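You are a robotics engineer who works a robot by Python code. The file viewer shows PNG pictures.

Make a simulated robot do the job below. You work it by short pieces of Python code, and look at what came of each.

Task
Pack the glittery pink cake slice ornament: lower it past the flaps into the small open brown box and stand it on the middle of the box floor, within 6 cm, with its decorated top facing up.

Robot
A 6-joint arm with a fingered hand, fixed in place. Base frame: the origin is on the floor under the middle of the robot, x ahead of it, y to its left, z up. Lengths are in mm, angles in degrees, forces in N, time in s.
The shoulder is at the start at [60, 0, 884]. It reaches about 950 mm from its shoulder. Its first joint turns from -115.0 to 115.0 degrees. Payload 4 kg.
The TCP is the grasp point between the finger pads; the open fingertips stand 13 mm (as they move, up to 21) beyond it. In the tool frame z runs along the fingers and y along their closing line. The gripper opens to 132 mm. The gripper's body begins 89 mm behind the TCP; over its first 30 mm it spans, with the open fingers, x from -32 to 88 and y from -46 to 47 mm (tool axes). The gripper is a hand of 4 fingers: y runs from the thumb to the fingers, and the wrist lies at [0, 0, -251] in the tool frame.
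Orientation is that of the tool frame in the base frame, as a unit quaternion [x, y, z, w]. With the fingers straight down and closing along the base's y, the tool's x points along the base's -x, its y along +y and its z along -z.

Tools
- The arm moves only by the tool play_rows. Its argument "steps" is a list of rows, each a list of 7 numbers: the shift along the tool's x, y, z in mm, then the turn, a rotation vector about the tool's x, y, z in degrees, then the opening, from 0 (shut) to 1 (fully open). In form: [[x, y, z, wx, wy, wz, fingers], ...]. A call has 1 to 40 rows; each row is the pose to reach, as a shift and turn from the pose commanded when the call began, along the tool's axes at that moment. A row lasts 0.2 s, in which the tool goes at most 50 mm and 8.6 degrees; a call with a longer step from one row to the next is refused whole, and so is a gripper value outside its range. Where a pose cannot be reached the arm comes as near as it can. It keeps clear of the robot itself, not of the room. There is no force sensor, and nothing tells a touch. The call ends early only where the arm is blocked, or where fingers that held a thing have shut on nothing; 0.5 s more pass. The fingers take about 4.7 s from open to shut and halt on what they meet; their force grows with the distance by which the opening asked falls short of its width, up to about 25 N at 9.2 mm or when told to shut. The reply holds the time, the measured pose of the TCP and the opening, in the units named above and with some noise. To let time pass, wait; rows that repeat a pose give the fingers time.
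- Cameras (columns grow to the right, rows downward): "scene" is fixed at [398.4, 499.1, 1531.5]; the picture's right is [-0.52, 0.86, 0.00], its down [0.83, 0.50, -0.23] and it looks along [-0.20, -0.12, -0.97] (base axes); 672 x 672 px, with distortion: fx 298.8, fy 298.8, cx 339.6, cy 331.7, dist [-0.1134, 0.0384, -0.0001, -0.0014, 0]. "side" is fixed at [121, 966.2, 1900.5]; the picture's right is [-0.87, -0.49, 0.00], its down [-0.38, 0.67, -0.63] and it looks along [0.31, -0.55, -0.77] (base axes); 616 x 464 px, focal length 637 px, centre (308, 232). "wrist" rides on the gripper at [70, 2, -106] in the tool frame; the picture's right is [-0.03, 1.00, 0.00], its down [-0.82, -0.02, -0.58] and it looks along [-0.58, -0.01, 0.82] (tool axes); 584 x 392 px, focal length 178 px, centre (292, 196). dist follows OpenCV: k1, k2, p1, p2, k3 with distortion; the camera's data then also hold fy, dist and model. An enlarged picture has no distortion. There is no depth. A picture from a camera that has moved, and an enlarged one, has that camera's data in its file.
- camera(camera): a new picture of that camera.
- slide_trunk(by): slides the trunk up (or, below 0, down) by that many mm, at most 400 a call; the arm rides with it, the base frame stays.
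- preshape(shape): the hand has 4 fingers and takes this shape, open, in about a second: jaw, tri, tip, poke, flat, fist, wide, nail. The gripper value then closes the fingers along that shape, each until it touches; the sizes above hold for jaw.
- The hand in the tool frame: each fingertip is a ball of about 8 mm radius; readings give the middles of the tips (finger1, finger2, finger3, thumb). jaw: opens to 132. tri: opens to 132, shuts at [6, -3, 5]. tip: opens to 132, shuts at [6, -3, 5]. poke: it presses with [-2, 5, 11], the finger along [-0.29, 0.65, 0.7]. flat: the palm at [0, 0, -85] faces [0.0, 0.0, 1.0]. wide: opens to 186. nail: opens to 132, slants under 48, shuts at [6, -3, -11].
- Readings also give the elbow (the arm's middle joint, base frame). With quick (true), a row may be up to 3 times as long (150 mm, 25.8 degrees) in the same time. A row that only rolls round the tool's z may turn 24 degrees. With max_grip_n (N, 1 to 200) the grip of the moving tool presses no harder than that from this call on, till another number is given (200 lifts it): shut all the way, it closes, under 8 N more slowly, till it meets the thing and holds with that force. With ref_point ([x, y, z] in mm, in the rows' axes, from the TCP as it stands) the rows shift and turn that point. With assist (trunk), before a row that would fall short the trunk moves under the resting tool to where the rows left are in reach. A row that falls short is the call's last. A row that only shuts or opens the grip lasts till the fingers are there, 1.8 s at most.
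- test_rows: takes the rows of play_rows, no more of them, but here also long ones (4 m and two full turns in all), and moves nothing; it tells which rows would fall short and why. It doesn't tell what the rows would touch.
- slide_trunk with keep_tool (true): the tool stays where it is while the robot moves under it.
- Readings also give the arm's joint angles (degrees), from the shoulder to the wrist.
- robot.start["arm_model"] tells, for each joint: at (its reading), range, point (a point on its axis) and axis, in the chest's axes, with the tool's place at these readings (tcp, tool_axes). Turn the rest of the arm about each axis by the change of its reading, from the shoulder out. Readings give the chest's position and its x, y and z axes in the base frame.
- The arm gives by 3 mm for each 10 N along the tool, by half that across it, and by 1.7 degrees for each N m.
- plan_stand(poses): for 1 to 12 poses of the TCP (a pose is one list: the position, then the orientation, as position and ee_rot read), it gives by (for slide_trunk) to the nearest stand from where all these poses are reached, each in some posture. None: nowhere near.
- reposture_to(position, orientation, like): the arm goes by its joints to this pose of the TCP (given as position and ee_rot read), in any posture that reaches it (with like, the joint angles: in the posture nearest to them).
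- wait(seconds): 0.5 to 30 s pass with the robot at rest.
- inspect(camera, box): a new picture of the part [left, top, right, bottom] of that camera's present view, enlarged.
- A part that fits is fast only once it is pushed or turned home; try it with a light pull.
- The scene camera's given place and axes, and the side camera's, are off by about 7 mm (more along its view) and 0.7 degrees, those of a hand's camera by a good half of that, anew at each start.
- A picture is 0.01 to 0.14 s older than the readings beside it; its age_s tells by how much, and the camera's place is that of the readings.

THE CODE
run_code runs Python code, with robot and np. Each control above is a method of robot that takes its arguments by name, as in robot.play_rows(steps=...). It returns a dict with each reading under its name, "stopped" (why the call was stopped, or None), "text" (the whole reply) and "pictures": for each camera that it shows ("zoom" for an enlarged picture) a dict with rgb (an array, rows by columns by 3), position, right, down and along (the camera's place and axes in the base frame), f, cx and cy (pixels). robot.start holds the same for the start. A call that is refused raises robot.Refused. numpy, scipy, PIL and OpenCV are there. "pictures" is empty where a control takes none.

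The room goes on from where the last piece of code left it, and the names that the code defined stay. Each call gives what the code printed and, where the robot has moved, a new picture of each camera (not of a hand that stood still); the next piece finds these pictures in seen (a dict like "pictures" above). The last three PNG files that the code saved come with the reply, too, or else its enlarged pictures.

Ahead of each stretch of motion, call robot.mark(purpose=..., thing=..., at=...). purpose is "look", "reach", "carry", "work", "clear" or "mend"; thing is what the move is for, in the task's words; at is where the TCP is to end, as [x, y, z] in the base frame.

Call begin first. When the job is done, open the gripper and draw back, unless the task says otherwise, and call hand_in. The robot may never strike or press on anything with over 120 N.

Request:
begin()

```text
The code runs in /workdir/runs/start0.
clock: 0.0
position: [186.7, 446.5, 1121.8]
ee_rot: [0.001, 1.0, 0.0, -0.001]
grip_width: 131.9
shape: jaw
fingertips: [[18.3, 74.3, 4.2], [-17.8, 74.4, 4.9], [-18.3, -73.7, 5.2], [18.0, -74.4, 5.2]]
joint angles: [-74.3, 25.8, 0.0, 40.8, 0.0, 113.4, -15.7]
elbow: [115.5, 192.4, 1217.9]
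trunk travel left (down, up): [-591.0, 399.0]
chest position: [-0.5, -0.4, 883.6]
chest axes: [[1.0, 0.0, 0.0], [0.0, 1.0, 0.0], [0.0, 0.0, 1.0]]
at 0 s; pictures: scene, wrist, side
```

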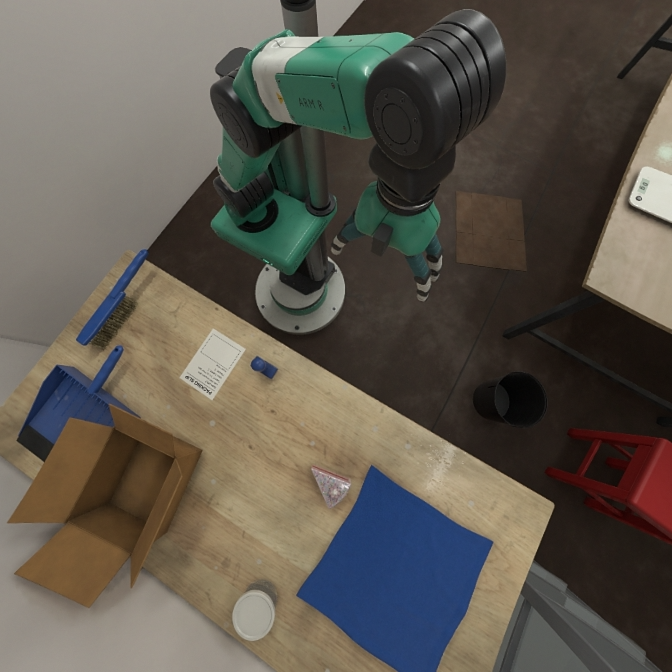

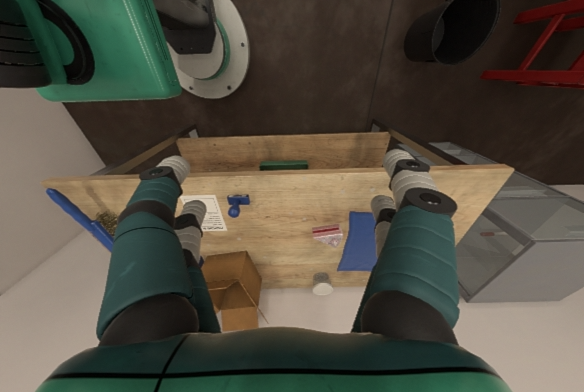

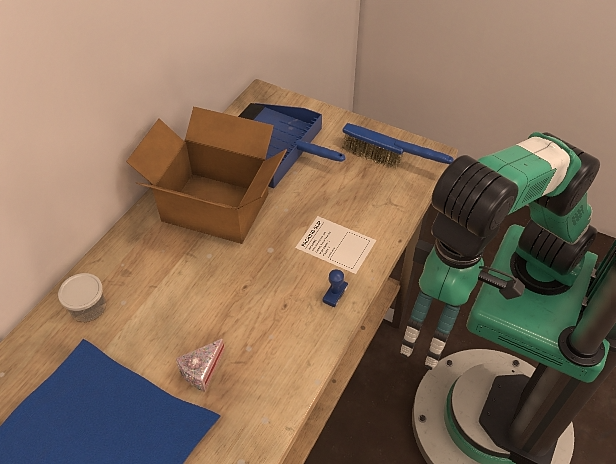

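```python
from PIL import Image
import cv2
S=robot.start
print(S.keys())
print(S['arm_model'])
for k,v in S['pictures'].items():
    print(k,{a:b for a,b in v.items() if a!='rgb'})
def zoom(cam,box,name):
    r=robot.inspect(camera=cam,box=box)
    p=r['pictures']['zoom']
    Image.fromarray(np.array(p['rgb']).astype('uint8')).save(name)
    print(name,np.array(p['rgb']).shape,{a:b for a,b in p.items() if a!='rgb'})
    return p
z1=zoom('scene',[290,445,374,529],'z1.png')
z2=zoom('side',[160,325,244,405],'z2.png')
z3=zoom('wrist',[292,205,362,265],'z3.png')
```

```text
dict_keys(['stopped', 'text', 'clock', 'position', 'ee_rot', 'grip_width', 'shape', 'fingertips', 'joint angles', 'elbow', 'trunk travel left (down, up)', 'chest position', 'chest axes', 'pictures', 'arm_model'])
{'at': [-74.27, 25.76, 0.0, 40.81, 0.0, 113.43, -15.73], 'range': [[-112.0, 112.0], [-18.0, 155.0], [0.0, 0.0], [2.0, 147.0], [-164.0, 164.0], [-115.0, 115.0], [-172.0, 172.0]], 'point': [[60.0, 0.0, -100.0], [60.0, 0.0, 0.0], [73.8, 48.9, 105.3], [115.0, 195.4, 334.9], [134.9, 265.9, 407.3], [185.7, 446.2, 488.5], [185.7, 446.2, 418.5]], 'axis': [[0.0, 0.0, -1.0], [-0.9625, 0.2711, 0.0], [0.0, 0.0, 0.0], [-0.9625, 0.2711, 0.0], [0.2488, 0.8832, 0.3977], [-0.9625, 0.2712, -0.0001], [0.0001, 0.0, -1.0]], 'slides': [False, False, False, False, False, False, False], 'tcp': [185.7, 446.2, 237.1], 'tool_axes': [[-1.0, 0.0001, -0.0001], [0.0001, 1.0, 0.0], [0.0001, 0.0, -1.0]]}
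scene {'position': array([ 398.4,  499.1, 1531.5]), 'right': array([-0.5152,  0.8571,  0.    ]), 'down': array([ 0.8334,  0.501 , -0.2335]), 'along': array([-0.2001, -0.1203, -0.9724]), 'f': 298.8, 'cx': 339.6, 'cy': 331.7, 'fy': 298.8, 'dist': array([-1.134e-01,  3.840e-02, -1.000e-04, -1.400e-03,  0.000e+00]), 'model': 'radial', 'age_s': 0.014}
wrist {'position': array([ 116.5,  449. , 1227.4]), 'right': array([2.530e-02, 9.997e-01, 1.000e-04]), 'down': array([ 0.8153, -0.0206,  0.5787]), 'along': array([ 0.5785, -0.0146, -0.8156]), 'f': 177.6, 'cx': 292.0, 'cy': 196.0, 'age_s': 0.045}
side {'position': array([ 121. ,  966.2, 1900.5]), 'right': array([-0.871 , -0.4913,  0.    ]), 'down': array([-0.3799,  0.6735, -0.6341]), 'along': array([ 0.3116, -0.5523, -0.7733]), 'f': 637.4, 'cx': 308.0, 'cy': 232.0, 'age_s': 0.02}
z1.png (672, 672, 3) {'position': array([ 398.4,  499.1, 1531.5]), 'right': array([-0.5152,  0.8571,  0.    ]), 'down': array([ 0.8334,  0.501 , -0.2335]), 'along': array([-0.2001, -0.1203, -0.9724]), 'f': 2181.4, 'cx': 392.7, 'cy': -840.4, 'age_s': 0.014}
z2.png (464, 616, 3) {'position': array([ 121. ,  966.2, 1900.5]), 'right': array([-0.871 , -0.4913,  0.    ]), 'down': array([-0.3799,  0.6735, -0.6341]), 'along': array([ 0.3116, -0.5523, -0.7733]), 'f': 3697.0, 'cx': 922.8, 'cy': -539.4, 'age_s': 0.02}
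z3.png (392, 584, 3) {'position': array([ 116.5,  449. , 1227.4]), 'right': array([2.530e-02, 9.997e-01, 1.000e-04]), 'down': array([ 0.8153, -0.0206,  0.5787]), 'along': array([ 0.5785, -0.0146, -0.8156]), 'f': 1160.2, 'cx': 63.3, 'cy': -58.8, 'age_s': 0.045}
at 0 s; pictures: z1.png, z2.png, z3.png
```

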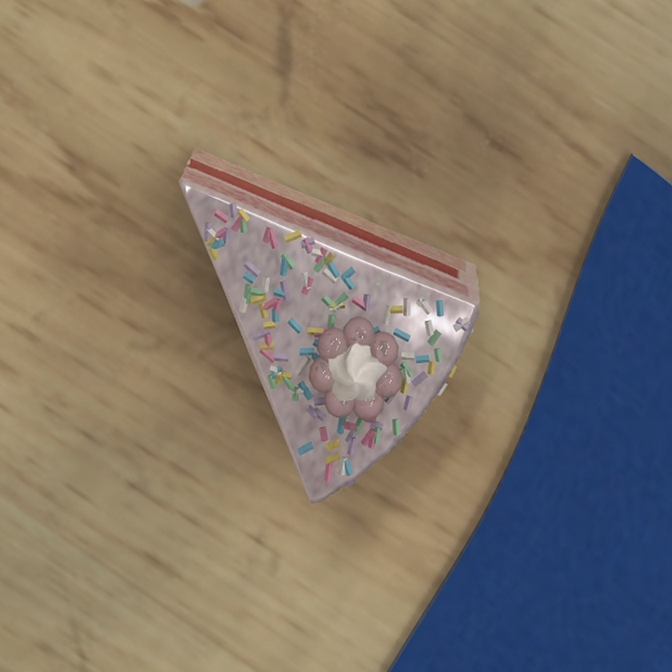

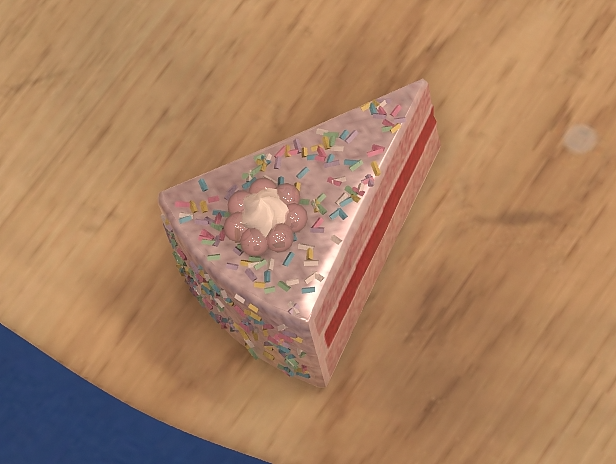

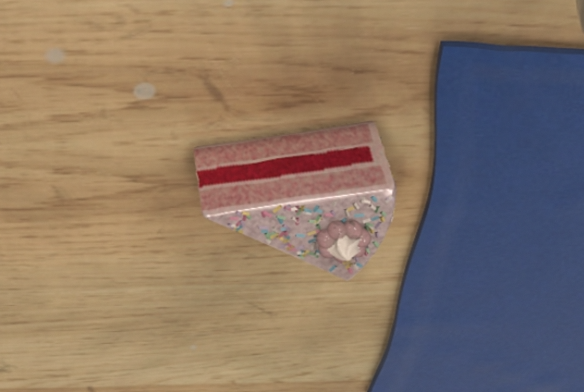

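```python
def ray(p,uv):
    u,v=uv
    if 'dist' in p:
        K=np.array([[p['f'],0,p['cx']],[0,p['fy'],p['cy']],[0,0,1]])
        x,y=cv2.undistortPoints(np.array([[[u,v]]],float),K,np.array(p['dist']))[0,0]
    else:
        x=(u-p['cx'])/p['f'];y=(v-p['cy'])/p['f']
    d=x*np.array(p['right'])+y*np.array(p['down'])+np.array(p['along'])
    return np.array(p['position'],float),d/np.linalg.norm(d)
def tri(*obs):
    A=np.zeros((3,3));b=np.zeros(3);rs=[]
    for p,uv in obs:
        o,d=ray(p,uv);M=np.eye(3)-np.outer(d,d);A+=M;b+=M@o;rs.append((o,M))
    X=np.linalg.solve(A,b)
    return X.round(1),[round(float(np.linalg.norm(M@(X-o))),1) for o,M in rs]
def onz(p,uv,z):
    o,d=ray(p,uv);return (o+d*(z-o[2])/d[2]).round(1)
def proj(p,X):
    X=np.array(X,float)-p['position']
    x,y,z=X@p['right'],X@p['down'],X@p['along']
    x/=z;y/=z
    if 'dist' in p:
        k1,k2,p1,p2,k3=p['dist'];r=x*x+y*y;s=1+k1*r+k2*r*r
        x,y=x*s+2*p1*x*y+p2*(r+2*x*x),y*s+p1*(r+2*y*y)+2*p2*x*y
    return np.array([p['cx']+p['f']*x,p['cy']+p['f']*y])
print('tip top',tri((z1,(181,181)),(z2,(425,80)),(z3,(204,216))))
print('near top',tri((z1,(479,305)),(z2,(311,323)),(z3,(394,190))))
print('far top',tri((z1,(313,502)),(z2,(159,193)),(z3,(350,279))))
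print('tip bot',tri((z1,(195,150)),(z2,(440,146)),(z3,(194,147))))
print('near bot',tri((z1,(476,266)),(z2,(327,390)),(z3,(380,122))))
print('deco',tri((z1,(356,375)),(z2,(263,205)),(z3,(346,251))))
print('cloth corner',tri((z1,(632,154)),(z3,(441,42)),(S['pictures']['side'],(220,415))))
b1=zoom('scene',[0,390,230,620],'z1.png')
b2=zoom('side',[110,95,310,255],'z2.png')
b3=zoom('wrist',[185,240,285,340],'z3.png')
```

```text
tip top (array([557.2, 514.1, 840. ]), [7.1, 4.5, 7.2])
near top (array([539.7, 604.6, 841.8]), [7.4, 3.2, 7.2])
far top (array([608.6, 591.1, 839.6]), [6.9, 3.5, 6.4])
tip bot (array([557.5, 513.7, 793.7]), [7.6, 4.5, 7.3])
near bot (array([539.3, 606.3, 796.9]), [6.5, 3.4, 5.8])
deco (array([571.5, 582.7, 852.1]), [7.3, 3.8, 6.7])
cloth corner (array([488. , 630.3, 796.9]), [8.5, 6.9, 5.6])
z1.png (672, 672, 3) {'position': array([ 398.4,  499.1, 1531.5]), 'right': array([-0.5152,  0.8571,  0.    ]), 'down': array([ 0.8334,  0.501 , -0.2335]), 'along': array([-0.2001, -0.1203, -0.9724]), 'f': 781.8, 'cx': 963.7, 'cy': -152.1, 'age_s': 0.014}
z2.png (464, 616, 3) {'position': array([ 121. ,  966.2, 1900.5]), 'right': array([-0.871 , -0.4913,  0.    ]), 'down': array([-0.3799,  0.6735, -0.6341]), 'along': array([ 0.3116, -0.5523, -0.7733]), 'f': 1848.5, 'cx': 592.2, 'cy': 397.3, 'age_s': 0.02}
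z3.png (392, 584, 3) {'position': array([ 116.5,  449. , 1227.4]), 'right': array([2.530e-02, 9.997e-01, 1.000e-04]), 'down': array([ 0.8153, -0.0206,  0.5787]), 'along': array([ 0.5785, -0.0146, -0.8156]), 'f': 696.1, 'cx': 515.4, 'cy': -172.5, 'age_s': 0.045}
at 0 s; pictures: z1.png, z2.png, z3.png
```

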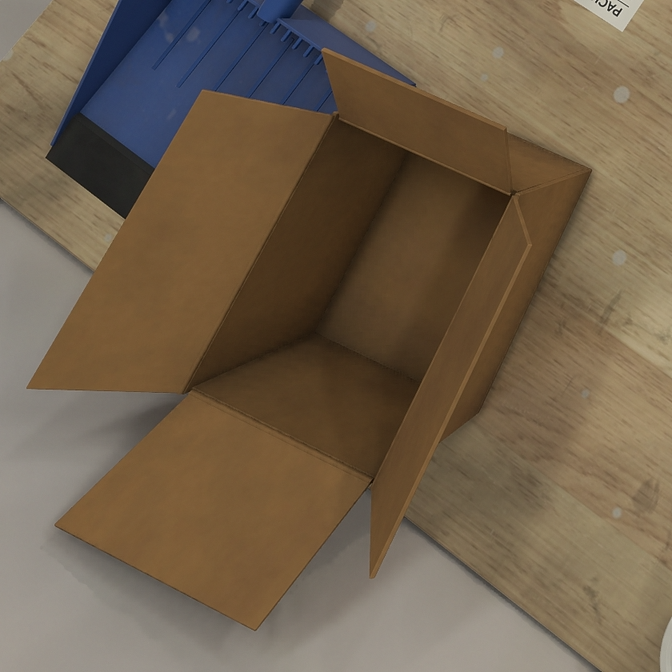

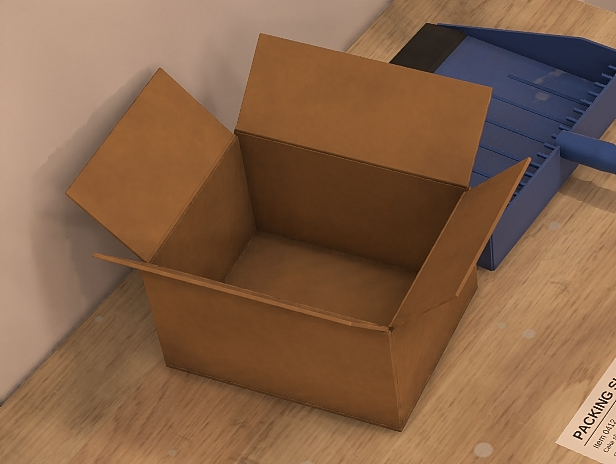

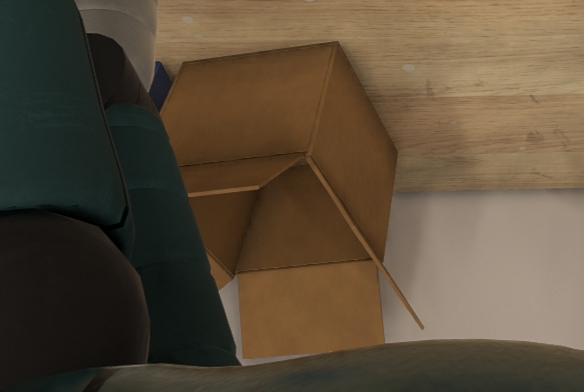

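```python
obs={
'tipT':[(z1,(181,181)),(z2,(425,80)),(z3,(204,216))],
'nearT':[(z1,(479,305)),(z2,(311,323)),(z3,(394,190))],
'farT':[(z1,(313,502)),(z2,(159,193)),(z3,(350,279))],
'tipB':[(z1,(195,150)),(z2,(440,146)),(z3,(194,147))],
'nearB':[(z1,(476,266)),(z2,(327,390)),(z3,(380,122))],
'deco':[(z1,(356,375)),(z2,(263,205)),(z3,(346,251))],
'rim_nearL':[(b1,(514,194)),(b2,(391,329)),(b3,(307,155))],
'rim_farL':[(b1,(372,481)),(b3,(379,260))],
'rim_farR':[(b1,(190,391)),(b2,(236,133)),(b3,(236,274))],
'rim_nearR':[(b1,(337,116)),(b2,(468,189))],
'bot_nearL':[(b1,(592,170)),(b2,(402,431)),(b3,(338,41))],
'bot_farL':[(b1,(481,410)),(b2,(166,366)),(b3,(398,152))],
'bot_nearR':[(b2,(478,287)),(b3,(184,62))],
'floor_farR':[(b1,(318,335)),(b2,(257,230))],
'flapR_far':[(b1,(27,388)),(b2,(260,33))],
'flapR_near':[(b1,(203,90)),(b2,(492,87))],
'flapF_R':[(b1,(55,526)),(b2,(161,67)),(b3,(244,358))],
'flapF_L':[(b1,(255,630)),(b2,(66,193))],
'flapL_far':[(b1,(373,578)),(b2,(95,255)),(b3,(423,328))],
'flapL_near':[(b1,(530,245)),(b2,(351,323))],
'flapN_L':[(b1,(506,129)),(b2,(459,292)),(b3,(259,188))],
'flapN_R':[(b1,(322,49)),(b2,(530,157))],
'spot1':[(b1,(619,258)),(b2,(483,450)),(b3,(408,68))],
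'spot2':[(z2,(580,139)),(z3,(144,91))],
}
for k,o in obs.items(): print(k,tri(*o))
```

```text
tipT (array([557.2, 514.1, 840. ]), [7.1, 4.5, 7.2])
nearT (array([539.7, 604.6, 841.8]), [7.4, 3.2, 7.2])
farT (array([608.6, 591.1, 839.6]), [6.9, 3.5, 6.4])
tipB (array([557.5, 513.7, 793.7]), [7.6, 4.5, 7.3])
nearB (array([539.3, 606.3, 796.9]), [6.5, 3.4, 5.8])
deco (array([571.5, 582.7, 852.1]), [7.3, 3.8, 6.7])
rim_nearL (array([673.5, 267.9, 907.4]), [5.8, 6.4, 8.2])
rim_farL (array([859.3, 300.4, 912.9]), [5.0, 5.0])
rim_farR (array([895.5, 151.8, 905.3]), [6.0, 7.6, 10.2])
rim_nearR (array([696.7, 127.3, 913. ]), [5.4, 5.4])
bot_nearL (array([672.1, 271.6, 793.5]), [7.1, 6.5, 9.3])
bot_farL (array([871.5, 305.8, 791.1]), [7.7, 6.7, 10.3])
bot_nearR (array([712.7, 102.6, 783.1]), [7.6, 7.6])
floor_farR (array([892.1, 159.9, 797.8]), [4.2, 4.2])
flapR_far (array([942.3,  61.7, 915.2]), [3.1, 3.1])
flapR_near (array([707.9,  67.7, 964.6]), [6.4, 6.4])
flapF_R (array([949.5, 163.4, 960.1]), [4.6, 7.2, 9.8])
flapF_L (array([935.6, 306.1, 945.5]), [1.8, 1.8])
flapL_far (array([861.2, 352.8, 967.1]), [4.8, 5.0, 8.8])
flapL_near (array([665.4, 323.8, 968.6]), [4.2, 4.2])
flapN_L (array([619. , 257. , 963.8]), [5.9, 6.3, 7.6])
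flapN_R (array([640. , 126.2, 972.9]), [5.9, 5.9])
spot1 (array([612.5, 345.1, 891.3]), [56.6, 47.4, 17.1])
spot2 (array([529. , 481.8, 779.5]), [1.9, 1.9])
at 0 s; pictures: none, as the robot has not moved
```

```python
c1=zoom('scene',[165,305,295,435],'z1.png')
c2=zoom('side',[265,200,405,320],'z2.png')
c3=zoom('wrist',[170,170,280,245],'z3.png')
```

```text
z1.png (672, 672, 3) {'position': array([ 398.4,  499.1, 1531.5]), 'right': array([-0.5152,  0.8571,  0.    ]), 'down': array([ 0.8334,  0.501 , -0.2335]), 'along': array([-0.2001, -0.1203, -0.9724]), 'f': 1454.2, 'cx': 889.3, 'cy': 140.0, 'age_s': 0.014}
z2.png (464, 616, 3) {'position': array([ 121. ,  966.2, 1900.5]), 'right': array([-0.871 , -0.4913,  0.    ]), 'down': array([-0.3799,  0.6735, -0.6341]), 'along': array([ 0.3116, -0.5523, -0.7733]), 'f': 2464.7, 'cx': 203.6, 'cy': 123.7, 'age_s': 0.02}
z3.png (392, 584, 3) {'position': array([ 116.5,  449. , 1227.4]), 'right': array([2.530e-02, 9.997e-01, 1.000e-04]), 'down': array([ 0.8153, -0.0206,  0.5787]), 'along': array([ 0.5785, -0.0146, -0.8156]), 'f': 928.2, 'cx': 642.2, 'cy': 135.9, 'age_s': 0.045}
at 0 s; pictures: z1.png, z2.png, z3.png
```

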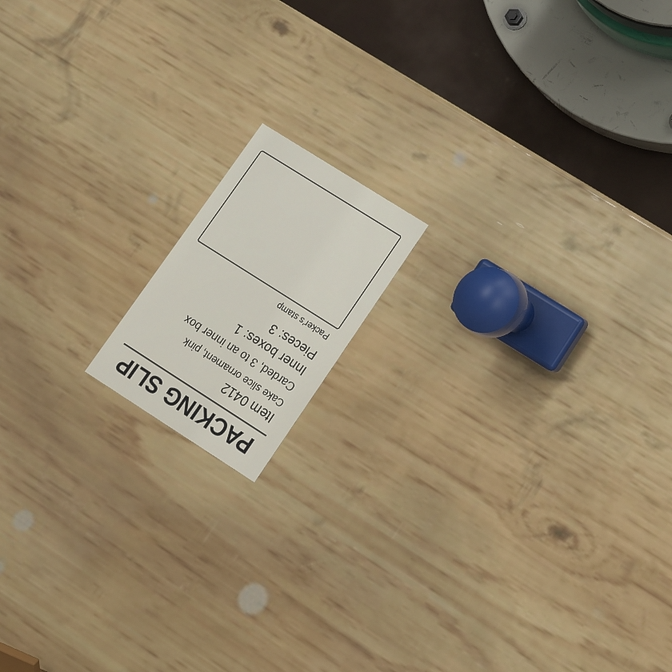

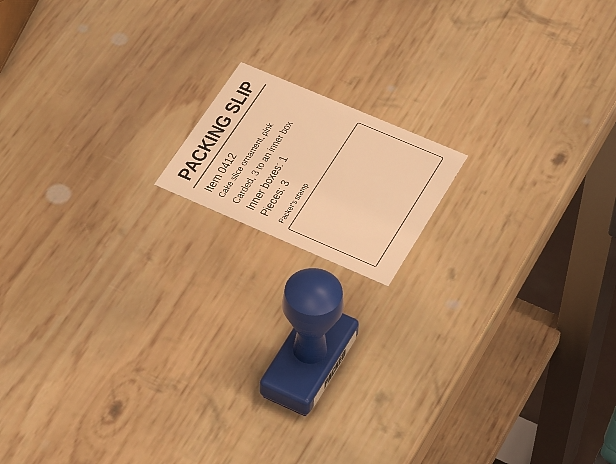

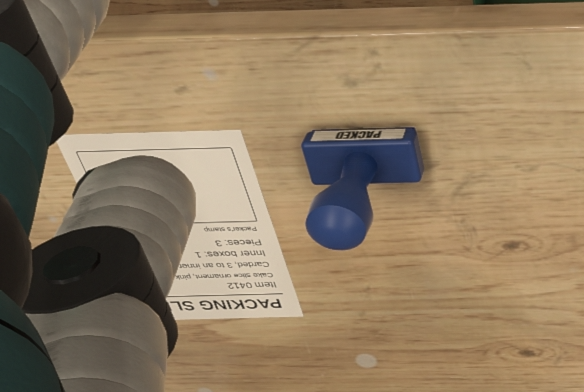

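```python
d1=zoom('scene',[220,400,570,672],'z1.png')
d2=zoom('side',[0,260,270,464],'z2.png')
d3=zoom('wrist',[290,150,530,310],'z3.png')
```

```text
z1.png (672, 672, 3) {'position': array([ 398.4,  499.1, 1531.5]), 'right': array([-0.5152,  0.8571,  0.    ]), 'down': array([ 0.8334,  0.501 , -0.2335]), 'along': array([-0.2001, -0.1203, -0.9724]), 'f': 526.4, 'cx': 227.6, 'cy': 10.6, 'age_s': 0.014}
z2.png (464, 616, 3) {'position': array([ 121. ,  966.2, 1900.5]), 'right': array([-0.871 , -0.4913,  0.    ]), 'down': array([-0.3799,  0.6735, -0.6341]), 'along': array([ 0.3116, -0.5523, -0.7733]), 'f': 1449.8, 'cx': 700.5, 'cy': -63.7, 'age_s': 0.02}
z3.png (392, 584, 3) {'position': array([ 116.5,  449. , 1227.4]), 'right': array([2.530e-02, 9.997e-01, 1.000e-04]), 'down': array([ 0.8153, -0.0206,  0.5787]), 'along': array([ 0.5785, -0.0146, -0.8156]), 'f': 432.1, 'cx': 4.9, 'cy': 113.3, 'age_s': 0.045}
at 0 s; pictures: z1.png, z2.png, z3.png
```

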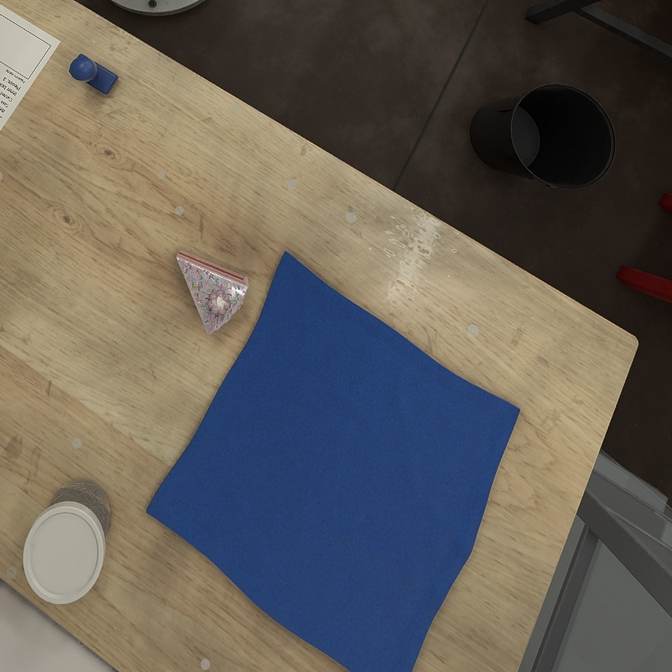

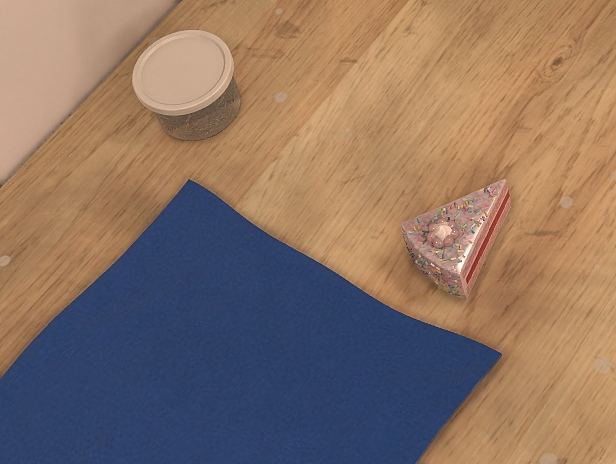

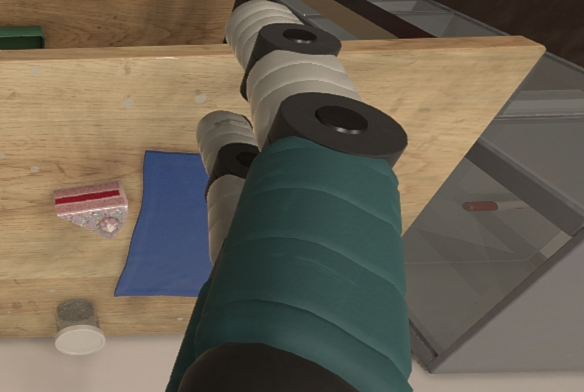

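```python
from scipy.optimize import least_squares
from scipy.spatial.transform import Rotation as R
obs.pop('spot1',None)
obs.update({
'spot1':[(b1,(619,258)),(b3,(408,68))],
'spot3':[(b1,(622,94)),(b2,(483,450)),(c1,(252,598)),(c2,(58,194)),(c3,(366,360))],
'spot4':[(c1,(23,520)),(c2,(119,39)),(b3,(188,19))],
'spot5':[(c1,(460,159)),(c2,(453,305)),(c3,(210,73))],
'pap1':[(c1,(428,226)),(c2,(388,286)),(c3,(241,130))],
'pap2':[(c1,(255,481)),(c2,(154,185)),(c3,(303,317))],
'pap3':[(c1,(85,373)),(c2,(241,62))],
'pap4':[(c1,(262,123)),(c2,(468,155))],
'cloth1':[(z1,(632,154)),(z3,(441,42)),(d2,(502,353))],
'cloth2':[(d1,(147,511)),(d2,(189,179)),(d3,(114,296))],
'spot6':[(d1,(351,217)),(d3,(128,103))],
'spot7':[(d1,(77,443)),(d2,(281,97))],
'spot8':[(d1,(205,664)),(d2,(4,261))],
'tabcorner':[(d1,(638,341)),(d3,(546,48))],
})
obs['spot2']=[(z2,(580,139)),(z3,(144,91)),(d1,(179,211))]
for k,o in obs.items(): print(k,tri(*o))
```

```text
tipT (array([557.2, 514.1, 840. ]), [7.1, 4.5, 7.2])
nearT (array([539.7, 604.6, 841.8]), [7.4, 3.2, 7.2])
farT (array([608.6, 591.1, 839.6]), [6.9, 3.5, 6.4])
tipB (array([557.5, 513.7, 793.7]), [7.6, 4.5, 7.3])
nearB (array([539.3, 606.3, 796.9]), [6.5, 3.4, 5.8])
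deco (array([571.5, 582.7, 852.1]), [7.3, 3.8, 6.7])
rim_nearL (array([673.5, 267.9, 907.4]), [5.8, 6.4, 8.2])
rim_farL (array([859.3, 300.4, 912.9]), [5.0, 5.0])
rim_farR (array([895.5, 151.8, 905.3]), [6.0, 7.6, 10.2])
rim_nearR (array([696.7, 127.3, 913. ]), [5.4, 5.4])
bot_nearL (array([672.1, 271.6, 793.5]), [7.1, 6.5, 9.3])
bot_farL (array([871.5, 305.8, 791.1]), [7.7, 6.7, 10.3])
bot_nearR (array([712.7, 102.6, 783.1]), [7.6, 7.6])
floor_farR (array([892.1, 159.9, 797.8]), [4.2, 4.2])
flapR_far (array([942.3,  61.7, 915.2]), [3.1, 3.1])
flapR_near (array([707.9,  67.7, 964.6]), [6.4, 6.4])
flapF_R (array([949.5, 163.4, 960.1]), [4.6, 7.2, 9.8])
flapF_L (array([935.6, 306.1, 945.5]), [1.8, 1.8])
flapL_far (array([861.2, 352.8, 967.1]), [4.8, 5.0, 8.8])
flapL_near (array([665.4, 323.8, 968.6]), [4.2, 4.2])
flapN_L (array([619. , 257. , 963.8]), [5.9, 6.3, 7.6])
flapN_R (array([640. , 126.2, 972.9]), [5.9, 5.9])
spot2 (array([518.3, 487.3, 792.4]), [4.8, 7.7, 7.6])
spot1 (array([708.1, 334.7, 801.1]), [7.3, 7.3])
spot3 (array([607.2, 258.2, 793.8]), [6.4, 7.1, 5.7, 7.0, 11.7])
spot4 (array([636.1, 137.4, 794. ]), [6.8, 9.4, 10.3])
spot5 (array([375. , 219.4, 799.9]), [6.2, 9.8, 9.8])
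pap1 (array([412.5, 225.1, 798.8]), [6.4, 9.2, 9.4])
pap2 (array([561.8, 224.5, 796. ]), [7.1, 8.9, 10.1])
pap3 (array([556. , 140.9, 821.1]), [5.2, 5.2])
pap4 (array([410.5, 144.5, 830. ]), [4.9, 4.9])
cloth1 (array([487.4, 630.1, 797.2]), [8.3, 6.9, 4.8])
cloth2 (array([816.2, 630.6, 796. ]), [8.2, 2.4, 8.9])
spot6 (array([406.9, 637.2, 807.5]), [49.0, 49.0])
spot7 (array([798.6, 528.5, 799.6]), [2.6, 2.6])
spot8 (array([894. , 767.8, 802.3]), [0.7, 0.7])
tabcorner (array([ 351.3, 1064.6,  787.1]), [8.2, 8.2])
at 0 s; pictures: none, as the robot has not moved
```

```python
obs.pop('spot6',None)
def camid(p):
    for k,v in S['pictures'].items():
        if np.allclose(v['position'],p['position'],atol=1.5) and k!='wrist': return k
    return 'wrist'
ontab=['tipB','nearB','bot_nearL','bot_farL','bot_nearR','spot1','spot2','spot3','spot4','spot5','spot7','spot8','pap1','pap2','pap3','pap4']
cams=['scene','side','wrist']
def corr(p,x):
    q=dict(p);B=np.array([p['right'],p['down'],p['along']]).T
    B2=B@R.from_rotvec(np.radians(x[3:])).as_matrix()
    q['position']=np.array(p['position'])+B@x[:3];q['right'],q['down'],q['along']=B2.T
    return q
def BA(obs):
    keys=list(obs)
    X0=np.array([tri(*obs[k])[0] for k in keys])
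    def res(v):
        c={k:v[6*i:6*i+6] for i,k in enumerate(cams)};zt=v[18];X=v[19:].reshape(-1,3);r=[]
        for k,x in zip(keys,X):
            for p,uv in obs[k]:
                q=corr(p,c[camid(p)]);r+=list((proj(q,x)-uv)/1.5)
            if k in ontab: r.append((x[2]-zt)/0.5)
        for k in cams:
            s=0.55 if k=='wrist' else 1
            r+=list(c[k][:3]/(np.array([4,4,7])*s))+list(c[k][3:]/(0.45*s))
        return np.array(r)
    sol=least_squares(res,np.r_[np.zeros(18),795,X0.ravel()],loss='soft_l1',f_scale=2.5)
    v=sol.x
    C={k:v[6*i:6*i+6] for i,k in enumerate(cams)}
    P=dict(zip(keys,v[19:].reshape(-1,3)))
    cov=np.linalg.inv(sol.jac.T@sol.jac);sd=np.sqrt(np.diag(cov))
    print('cost',sol.cost,'table',v[18],sd[18], 'sd tip',sd[19:22])
    for k in cams: print(k,C[k].round(2))
    for k in keys: print(k,P[k].round(1),[round(float(np.linalg.norm(proj(corr(p,C[camid(p)]),P[k])-uv)),1) for p,uv in obs[k]])
    return C,P,v[18]
C,P,zt=BA(obs)
```

```text
cost 23.17455091217096 table 804.191886229483 5.42474355388041 sd tip [4.32077489 2.75202512 5.05667929]
scene [-1.97 -0.83  4.66  0.3  -0.53  0.07]
side [ 0.93 -0.28 -2.6   0.17  0.61  0.14]
wrist [ 0.75  0.29  0.17 -0.01  0.28  0.02]
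tipT [548.7 509.2 848.9] [1.2, 1.2, 1.0]
nearT [531.8 598.3 850. ] [0.8, 1.5, 1.7]
farT [599.3 584.7 848.8] [0.6, 1.1, 1.7]
tipB [548.7 508.7 804.1] [0.4, 0.3, 0.6]
nearB [531.8 599.4 804.4] [1.5, 1.8, 4.3]
deco [562.8 576.6 860.9] [0.7, 1.3, 0.7]
rim_nearL [663.2 267.  916.4] [0.3, 0.7, 0.7]
rim_farL [855.1 299.  915.6] [0.9, 1.4]
rim_farR [880.  153.7 916.2] [0.7, 0.8, 0.4]
rim_nearR [687.6 121.2 920.4] [0.4, 0.4]
bot_nearL [661.6 270.3 804.2] [0.7, 0.7, 0.3]
bot_farL [855.3 305.  804.2] [1.5, 1.7, 1.0]
bot_nearR [688.6 114.6 804.2] [0.7, 0.9]
floor_farR [869.1 162.9 823.6] [0.5, 0.7]
flapR_far [893.1  91.8 966.8] [0.0, 0.1]
flapR_near [697.1  64.7 974.4] [0.5, 0.7]
flapF_R [933.5 165.1 969.9] [0.7, 0.8, 0.3]
flapF_L [910.7 306.5 967.5] [0.4, 0.8]
flapL_far [846.7 351.4 976.4] [1.0, 1.2, 0.7]
flapL_near [655.8 318.2 977.1] [0.1, 0.2]
flapN_L [610.3 256.1 970.9] [1.2, 2.6, 1.1]
flapN_R [635.9 113.5 970.5] [0.3, 0.3]
spot2 [509.4 483.2 804. ] [1.0, 1.5, 0.8]
spot1 [705.5 332.8 804.2] [0.5, 0.6]
spot3 [598.2 254.8 804.1] [0.6, 0.7, 0.8, 1.0, 0.7]
spot4 [626.8 137.4 804.2] [0.3, 0.5, 0.3]
spot5 [370.6 215.8 804.1] [0.1, 0.6, 0.6]
pap1 [407.5 222.  804.2] [0.1, 0.2, 0.2]
pap2 [554.1 222.8 804.3] [0.8, 1.0, 1.6]
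pap3 [555.4 118.6 804.2] [0.7, 0.8]
pap4 [407.9 116.9 804.2] [0.5, 0.6]
cloth1 [480.3 623.6 805.4] [0.8, 0.9, 1.6]
cloth2 [802.2 623.6 807.4] [0.9, 0.5, 0.8]
spot7 [790.  517.9 804.2] [0.3, 0.3]
spot8 [886.  755.3 804.1] [0.9, 0.8]
tabcorner [ 347.6 1044.6  799. ] [0.9, 0.6]
at 0 s; pictures: none, as the robot has not moved
```

```python
h1=zoom('scene',[315,165,465,315],'z1.png')
h2=zoom('side',[370,235,540,380],'z2.png')
h3=zoom('side',[165,145,265,220],'z3.png')
def ori(az,lean):
    a=np.radians(az);l=np.radians(lean)
    u=np.array([np.cos(a),np.sin(a),0]);k=np.array([0,0,1.])
    z=u*np.sin(l)-k*np.cos(l);x=u*np.cos(l)+k*np.sin(l);y=np.cross(z,x)
    return R.from_matrix(np.array([x,y,z]).T)
for lean in [0,10,15,17,19,21,24]:
    g=[556,576,832]+list(ori(56.2,lean).as_quat());b=[771,210,836]+list(ori(9.5,lean).as_quat())
    out=[]
    for ps in ([g],[b],[g,b]):
        try: out.append(robot.plan_stand(poses=[[float(x) for x in p] for p in ps])['text'])
        except robot.Refused as e: out.append(str(e))
    print(lean,out)
```

```text
z1.png (672, 672, 3) {'position': array([ 398.4,  499.1, 1531.5]), 'right': array([-0.5152,  0.8571,  0.    ]), 'down': array([ 0.8334,  0.501 , -0.2335]), 'along': array([-0.2001, -0.1203, -0.9724]), 'f': 1263.0, 'cx': 109.4, 'cy': 742.5, 'age_s': 0.014}
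z2.png (464, 616, 3) {'position': array([ 121. ,  966.2, 1900.5]), 'right': array([-0.871 , -0.4913,  0.    ]), 'down': array([-0.3799,  0.6735, -0.6341]), 'along': array([ 0.3116, -0.5523, -0.7733]), 'f': 2039.7, 'cx': -162.4, 'cy': -9.6, 'age_s': 0.02}
z3.png (464, 616, 3) {'position': array([ 121. ,  966.2, 1900.5]), 'right': array([-0.871 , -0.4913,  0.    ]), 'down': array([-0.3799,  0.6735, -0.6341]), 'along': array([ 0.3116, -0.5523, -0.7733]), 'f': 3926.5, 'cx': 880.9, 'cy': 536.9, 'age_s': 0.02}
0 ['by: None', 'by: None', 'by: None']
10 ['by: None', 'by: None', 'by: None']
15 ['by: None', 'by: None', 'by: None']
17 ['by: None', 'by: None', 'by: None']
19 ['by: None', 'by: None', 'by: None']
21 ['by: None', 'by: 100.0', 'by: None']
24 ['by: 200.0', 'by: 100.0', 'by: 200.0']
at 0 s; pictures: scene, wrist, side, z1.png, z2.png, z3.png
```

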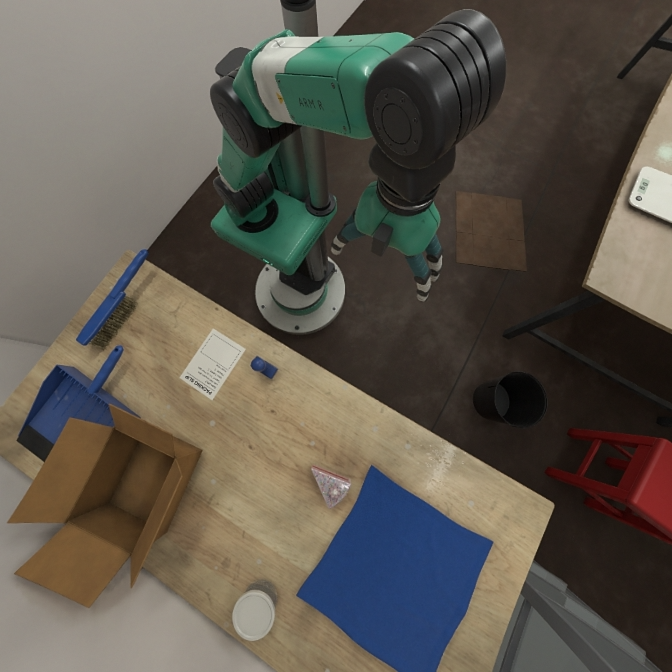

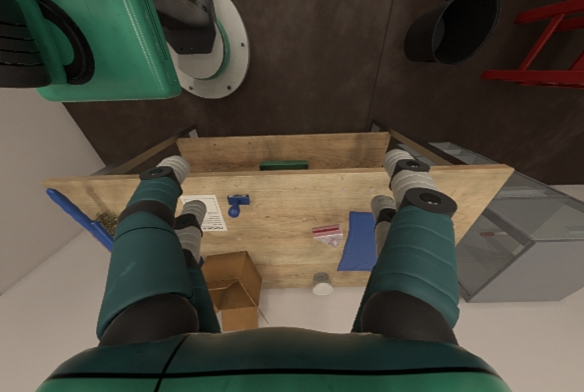

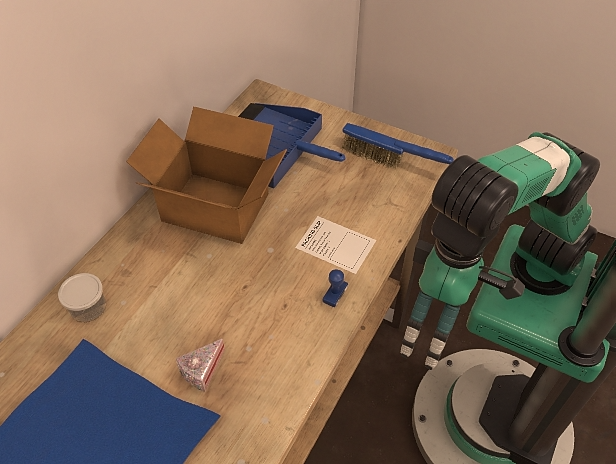

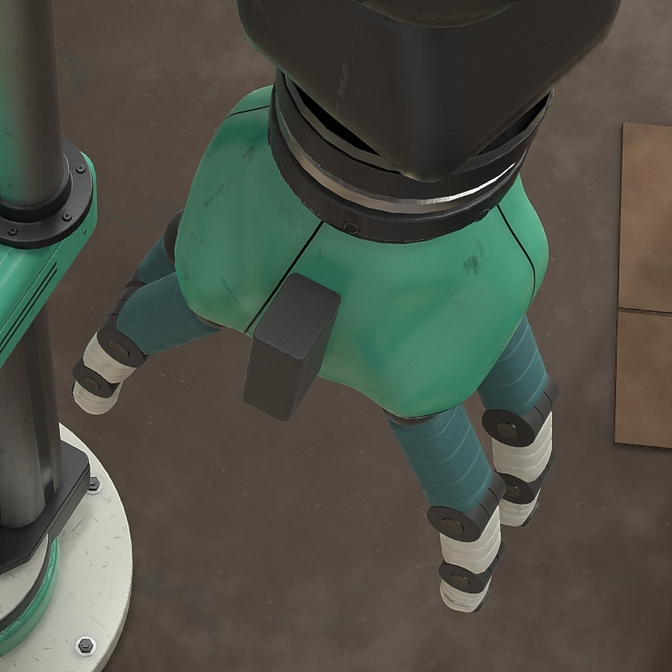

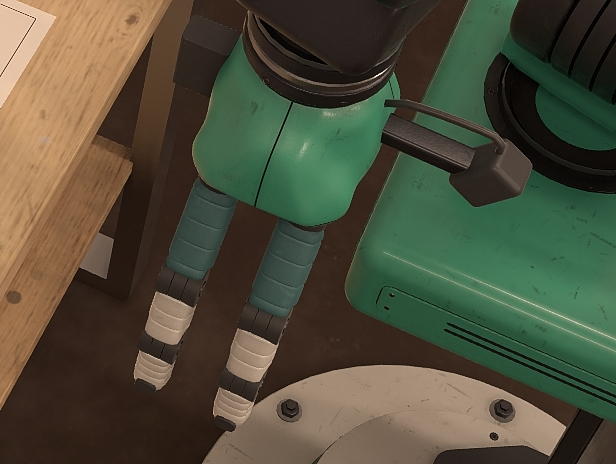

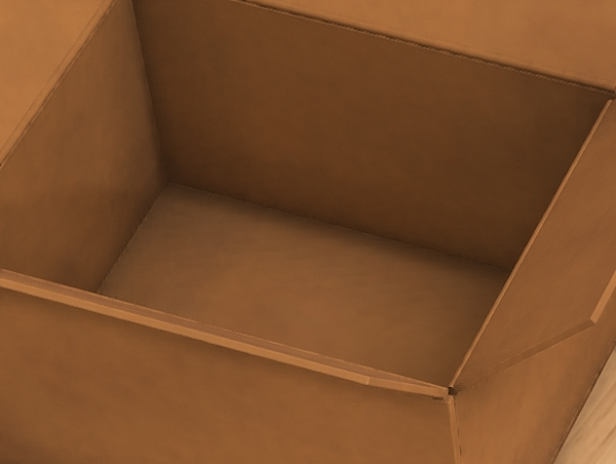

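```python
def cc(p): return corr(p,C[camid(p)])
R0=R.from_quat(S['ee_rot']);p0=np.array(S['position'])
def tool(X): return R0.inv().apply(np.array(X)-p0).round(1)
for nm,a,b in [('blk top outer +y',(302,361),(174,55)),('blk top outer -y',(252,335),(186,18)),('blk bot outer +y',(289,421),(176,86)),('tip f2',(463,598),(150,378)),('tip f1',(517,513),(230,418))]:
    X,e=tri((cc(h1),a),(cc(h2),b));print(nm,tool(X),e)
for t in S['fingertips']:
    X=p0+R0.apply(t);print(t,proj(cc(h1),X).round(),proj(cc(h2),X).round(),proj(h1,X).round(),proj(h2,X).round())
for z in [804,807,810,815,820]:
    print(z,onz(cc(h3),(168,182),z),onz(cc(b1),(318,335),z))
f1=zoom('scene',[85,430,185,530],'z1.png')
f2=zoom('scene',[400,245,460,305],'z2.png')
f3=zoom('side',[385,315,465,375],'z3.png')
```

```text
blk top outer +y [ -51.8    7.  -129.5] [4.1, 4.1]
blk top outer -y [ -54.5   -6.5 -136.1] [2.7, 2.7]
blk bot outer +y [ -51.1    5.6 -104.2] [0.6, 0.6]
tip f2 [-19.1  72.7   8.2] [0.2, 0.2]
tip f1 [18.4 74.3  7.3] [0.0, 0.0]
[18.3, 74.3, 4.2] [520. 510.] [231. 414.] [498. 504.] [255. 411.]
[-17.8, 74.4, 4.9] [472. 594.] [152. 378.] [450. 588.] [177. 374.]
[-18.3, -73.7, 5.2] [102. 396.] [276. 134.] [ 86. 390.] [302. 130.]
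[18.0, -74.4, 5.2] [152. 317.] [350. 164.] [136. 312.] [376. 160.]
804 [882.1 148.9 804. ] [882.6 153.7 804. ]
807 [880.1 151.1 807. ] [880.6 155.1 807. ]
810 [878.  153.4 810. ] [878.5 156.5 810. ]
815 [874.5 157.1 815. ] [875.2 158.9 815. ]
820 [871.  160.8 820. ] [871.8 161.2 820. ]
z1.png (672, 672, 3) {'position': array([ 398.4,  499.1, 1531.5]), 'right': array([-0.5152,  0.8571,  0.    ]), 'down': array([ 0.8334,  0.501 , -0.2335]), 'along': array([-0.2001, -0.1203, -0.9724]), 'f': 1735.0, 'cx': 1604.4, 'cy': -587.2, 'age_s': 0.014}
z2.png (672, 672, 3) {'position': array([ 398.4,  499.1, 1531.5]), 'right': array([-0.5152,  0.8571,  0.    ]), 'down': array([ 0.8334,  0.501 , -0.2335]), 'along': array([-0.2001, -0.1203, -0.9724]), 'f': 3177.9, 'cx': -646.4, 'cy': 953.3, 'age_s': 0.014}
z3.png (464, 616, 3) {'position': array([ 121. ,  966.2, 1900.5]), 'right': array([-0.871 , -0.4913,  0.    ]), 'down': array([-0.3799,  0.6735, -0.6341]), 'along': array([ 0.3116, -0.5523, -0.7733]), 'f': 4908.1, 'cx': -592.9, 'cy': -638.1, 'age_s': 0.02}
at 0 s; pictures: z1.png, z2.png, z3.png
```

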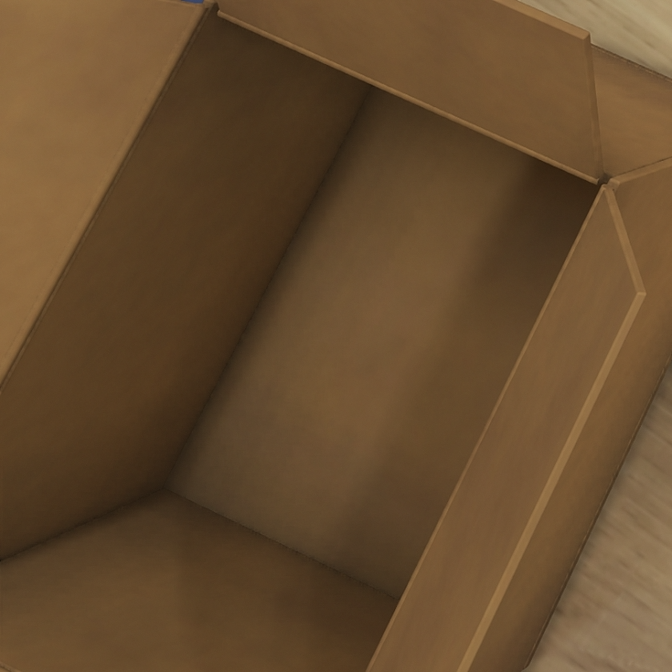

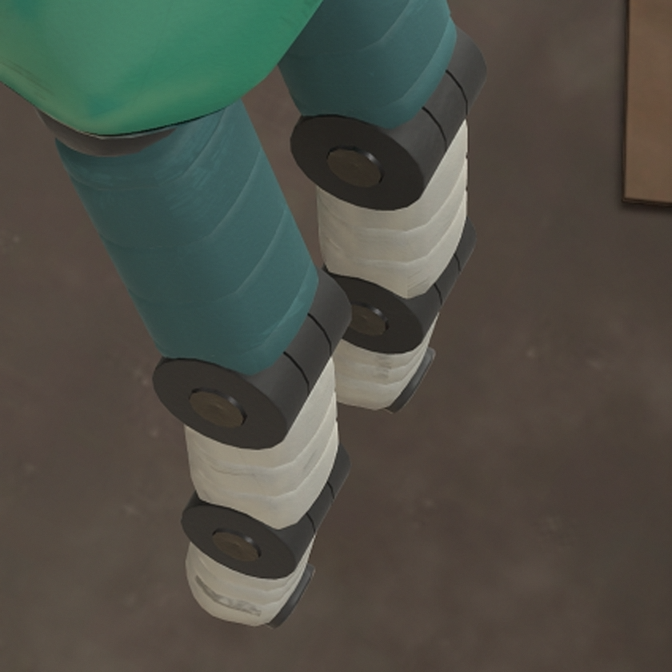

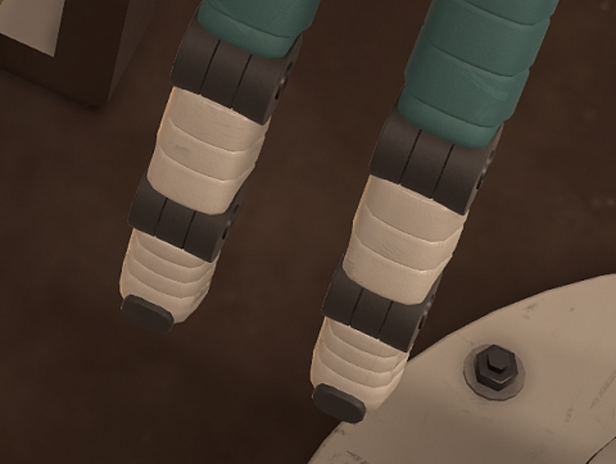

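```python
LEAN=22.
def uv(az):
    a=np.radians(az);return np.array([np.cos(a),np.sin(a),0]),np.array([-np.sin(a),np.cos(a),0])
def grasp_from(P,zt):
    d=P['farT']-P['tipT'];az=np.degrees(np.arctan2(d[1],d[0]));u,v=uv(az)
    mid=np.r_[P['tipT'][:2],zt]+66*u+27*v+[0,0,24]
    return mid-5*ori(az,LEAN).apply([0,0,1]),az
G,azG=grasp_from(P,zt);print(G,azG)
cmd={'p':np.array([186.,446.3,1121.3]),'R':R.from_quat([0,1,0,0])}
def rows(poses):
    out=[]
    for p,Rr,g in poses:
        out.append([float(x) for x in np.r_[cmd['R'].inv().apply(np.array(p)-cmd['p']),np.degrees((cmd['R'].inv()*Rr).as_rotvec()),g]])
    return out
def stepmax(poses):
    ps=[(cmd['p'],cmd['R'])]+[(p,r) for p,r,g in poses]
    return max(np.linalg.norm(a[0]-b[0]) for a,b in zip(ps,ps[1:])),max(np.degrees((a[1].inv()*b[1]).magnitude()) for a,b in zip(ps,ps[1:]))
def play(poses,**k):
    r=robot.play_rows(steps=rows(poses),**k)
    print(r['text'])
    if r['stopped'] is None:
        cmd['p']=np.array(poses[-1][0],float);cmd['R']=poses[-1][1]
    else:
        cmd['p']=np.array(r['position']);cmd['R']=R.from_quat(r['ee_rot'])
    print('err',(np.array(r['position'])-poses[-1][0]).round(1),np.degrees((R.from_quat(r['ee_rot'])*poses[-1][1].inv()).as_rotvec()).round(2))
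    return r
def ease(n,ramp=3):
    w=np.minimum(np.minimum(np.arange(1,n+1),np.arange(n,0,-1))/(ramp+1),1.);return np.cumsum(w)/w.sum()
PRE=G+np.array([0,0,75])-15*uv(azG)[0]
robot.mark(purpose='reach',thing='glittery pink cake slice ornament',at=[float(x) for x in G])
r=robot.slide_trunk(by=220,keep_tool=True);print(r['text'])
pa=cmd['p'].copy()
poses=[]
for s in ease(20):
    p=pa+(PRE-pa)*s;p[2]=pa[2]+(PRE[2]-pa[2])*s**1.6
    poses.append((p,ori(180+(azG-180)*s,LEAN*s),1+(100/132-1)*s))
print(stepmax(poses))
t=robot.test_rows(steps=rows(poses+[(G,ori(azG,LEAN),100/132)]));print(t['text'])
```

```text
[561.94815952 577.47464917 832.8278055 ] 56.1843317380424
clock: 3.7
position: [185.5, 446.4, 1120.5]
ee_rot: [0.001, 1.0, 0.0, -0.001]
grip_width: 131.9
shape: jaw
fingertips: [[18.3, 74.3, 4.2], [-17.8, 74.4, 4.9], [-18.3, -73.7, 5.2], [18.0, -74.4, 5.2]]
joint angles: [-74.3, 20.7, 0.0, 92.2, 0.0, 67.1, -15.7]
elbow: [106.6, 168.2, 1453.0]
trunk travel left (down, up): [-811.0, 179.0]
chest position: [0.3, 1.0, 1103.0]
chest axes: [[1.0, 0.0, 0.0], [0.0, 1.0, 0.0], [0.0, 0.0, 1.0]]
(np.float64(29.3884805973501), np.float64(7.397200393748837))
every row is in reach
fingertips at the last pose, as now bent (base frame): [[633.0, 552.0, 835.0], [615.0, 524.0, 822.0], [492.0, 606.0, 822.0], [510.0, 634.0, 835.0]]
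at 4 s; pictures: scene, wrist, side
```

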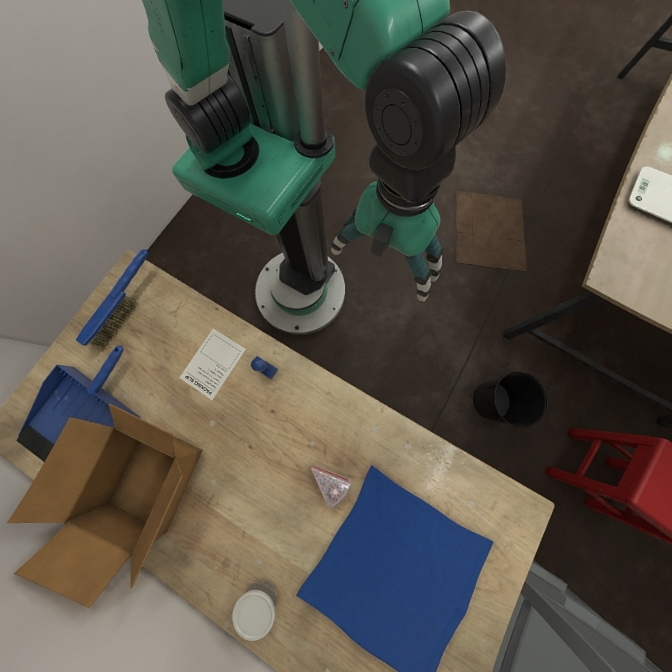

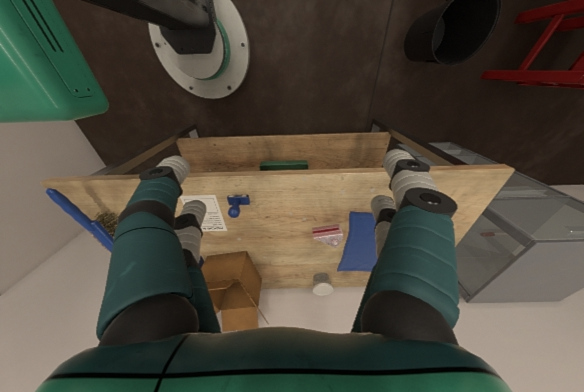

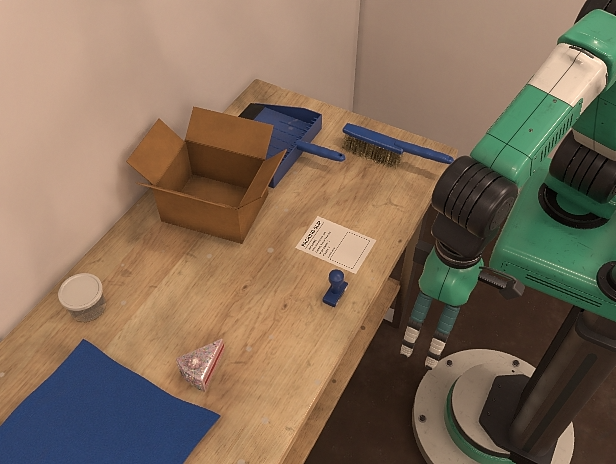

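```python
azB=9.5;uB,vB=uv(azB);BC=np.array([771.5,210.2,0])
PL=BC+14*uB+[0,0,836]
chk=poses+[(G,ori(azG,LEAN),.7),(G+[0,0,120]-20*uv(azG)[0],ori(azG,LEAN),.7),(PL+[0,0,200]-10*uB,ori(azB,LEAN),.7),(PL,ori(azB,LEAN),.7)]
t=robot.test_rows(steps=rows(chk));print(t['text'])
if t['text'].startswith('every row'):
    r=play(poses)
    w1=zoom('wrist',[200,110,384,270],'z1.png')
    w2=zoom('side',[150,290,290,410],'z2.png')
    w3=zoom('scene',[270,430,400,560],'z3.png')
```

```text
every row is in reach
fingertips at the last pose, as now bent (base frame): [[816.0, 142.0, 838.0], [783.0, 137.0, 825.0], [758.0, 283.0, 825.0], [791.0, 288.0, 838.0]]
clock: 8.2
position: [554.7, 565.7, 909.0]
ee_rot: [0.867, 0.462, 0.166, -0.09]
grip_width: 99.9
shape: jaw
fingertips: [[18.0, 57.7, 4.7], [-18.1, 58.3, 4.8], [-18.5, -57.6, 4.2], [17.5, -57.6, 5.0]]
joint angles: [-47.8, 65.4, 0.0, 49.0, 4.7, 44.1, 79.0]
elbow: [308.0, 274.7, 1233.1]
joints allow a turn about the tool's z of: [90.0, -250.0]
trunk travel left (down, up): [-811.0, 179.0]
chest position: [0.3, 1.0, 1102.9]
chest axes: [[1.0, 0.0, 0.0], [0.0, 1.0, 0.0], [0.0, 0.0, 1.0]]
err [1.1 0.7 1.2] [-0.11  0.26 -0.05]
z1.png (392, 584, 3) {'position': array([ 569.9,  585.5, 1032.8]), 'right': array([ 0.8169, -0.5767, -0.0121]), 'down': array([-0.5586, -0.7962,  0.2326]), 'along': array([-0.1438, -0.1832, -0.9725]), 'f': 435.1, 'cx': 292.0, 'cy': 210.7, 'age_s': 0.033}
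z2.png (464, 616, 3) {'position': array([ 121. ,  966.2, 1900.5]), 'right': array([-0.871 , -0.4913,  0.    ]), 'down': array([-0.3799,  0.6735, -0.6341]), 'along': array([ 0.3116, -0.5523, -0.7733]), 'f': 2464.7, 'cx': 648.3, 'cy': -224.3, 'age_s': 0.041}
z3.png (672, 672, 3) {'position': array([ 398.4,  499.1, 1531.5]), 'right': array([-0.5152,  0.8571,  0.    ]), 'down': array([ 0.8334,  0.501 , -0.2335]), 'along': array([-0.2001, -0.1203, -0.9724]), 'f': 1395.5, 'cx': 357.2, 'cy': -464.7, 'age_s': 0.035}
at 8 s; pictures: scene, wrist, side, z1.png, z2.png, z3.png
```

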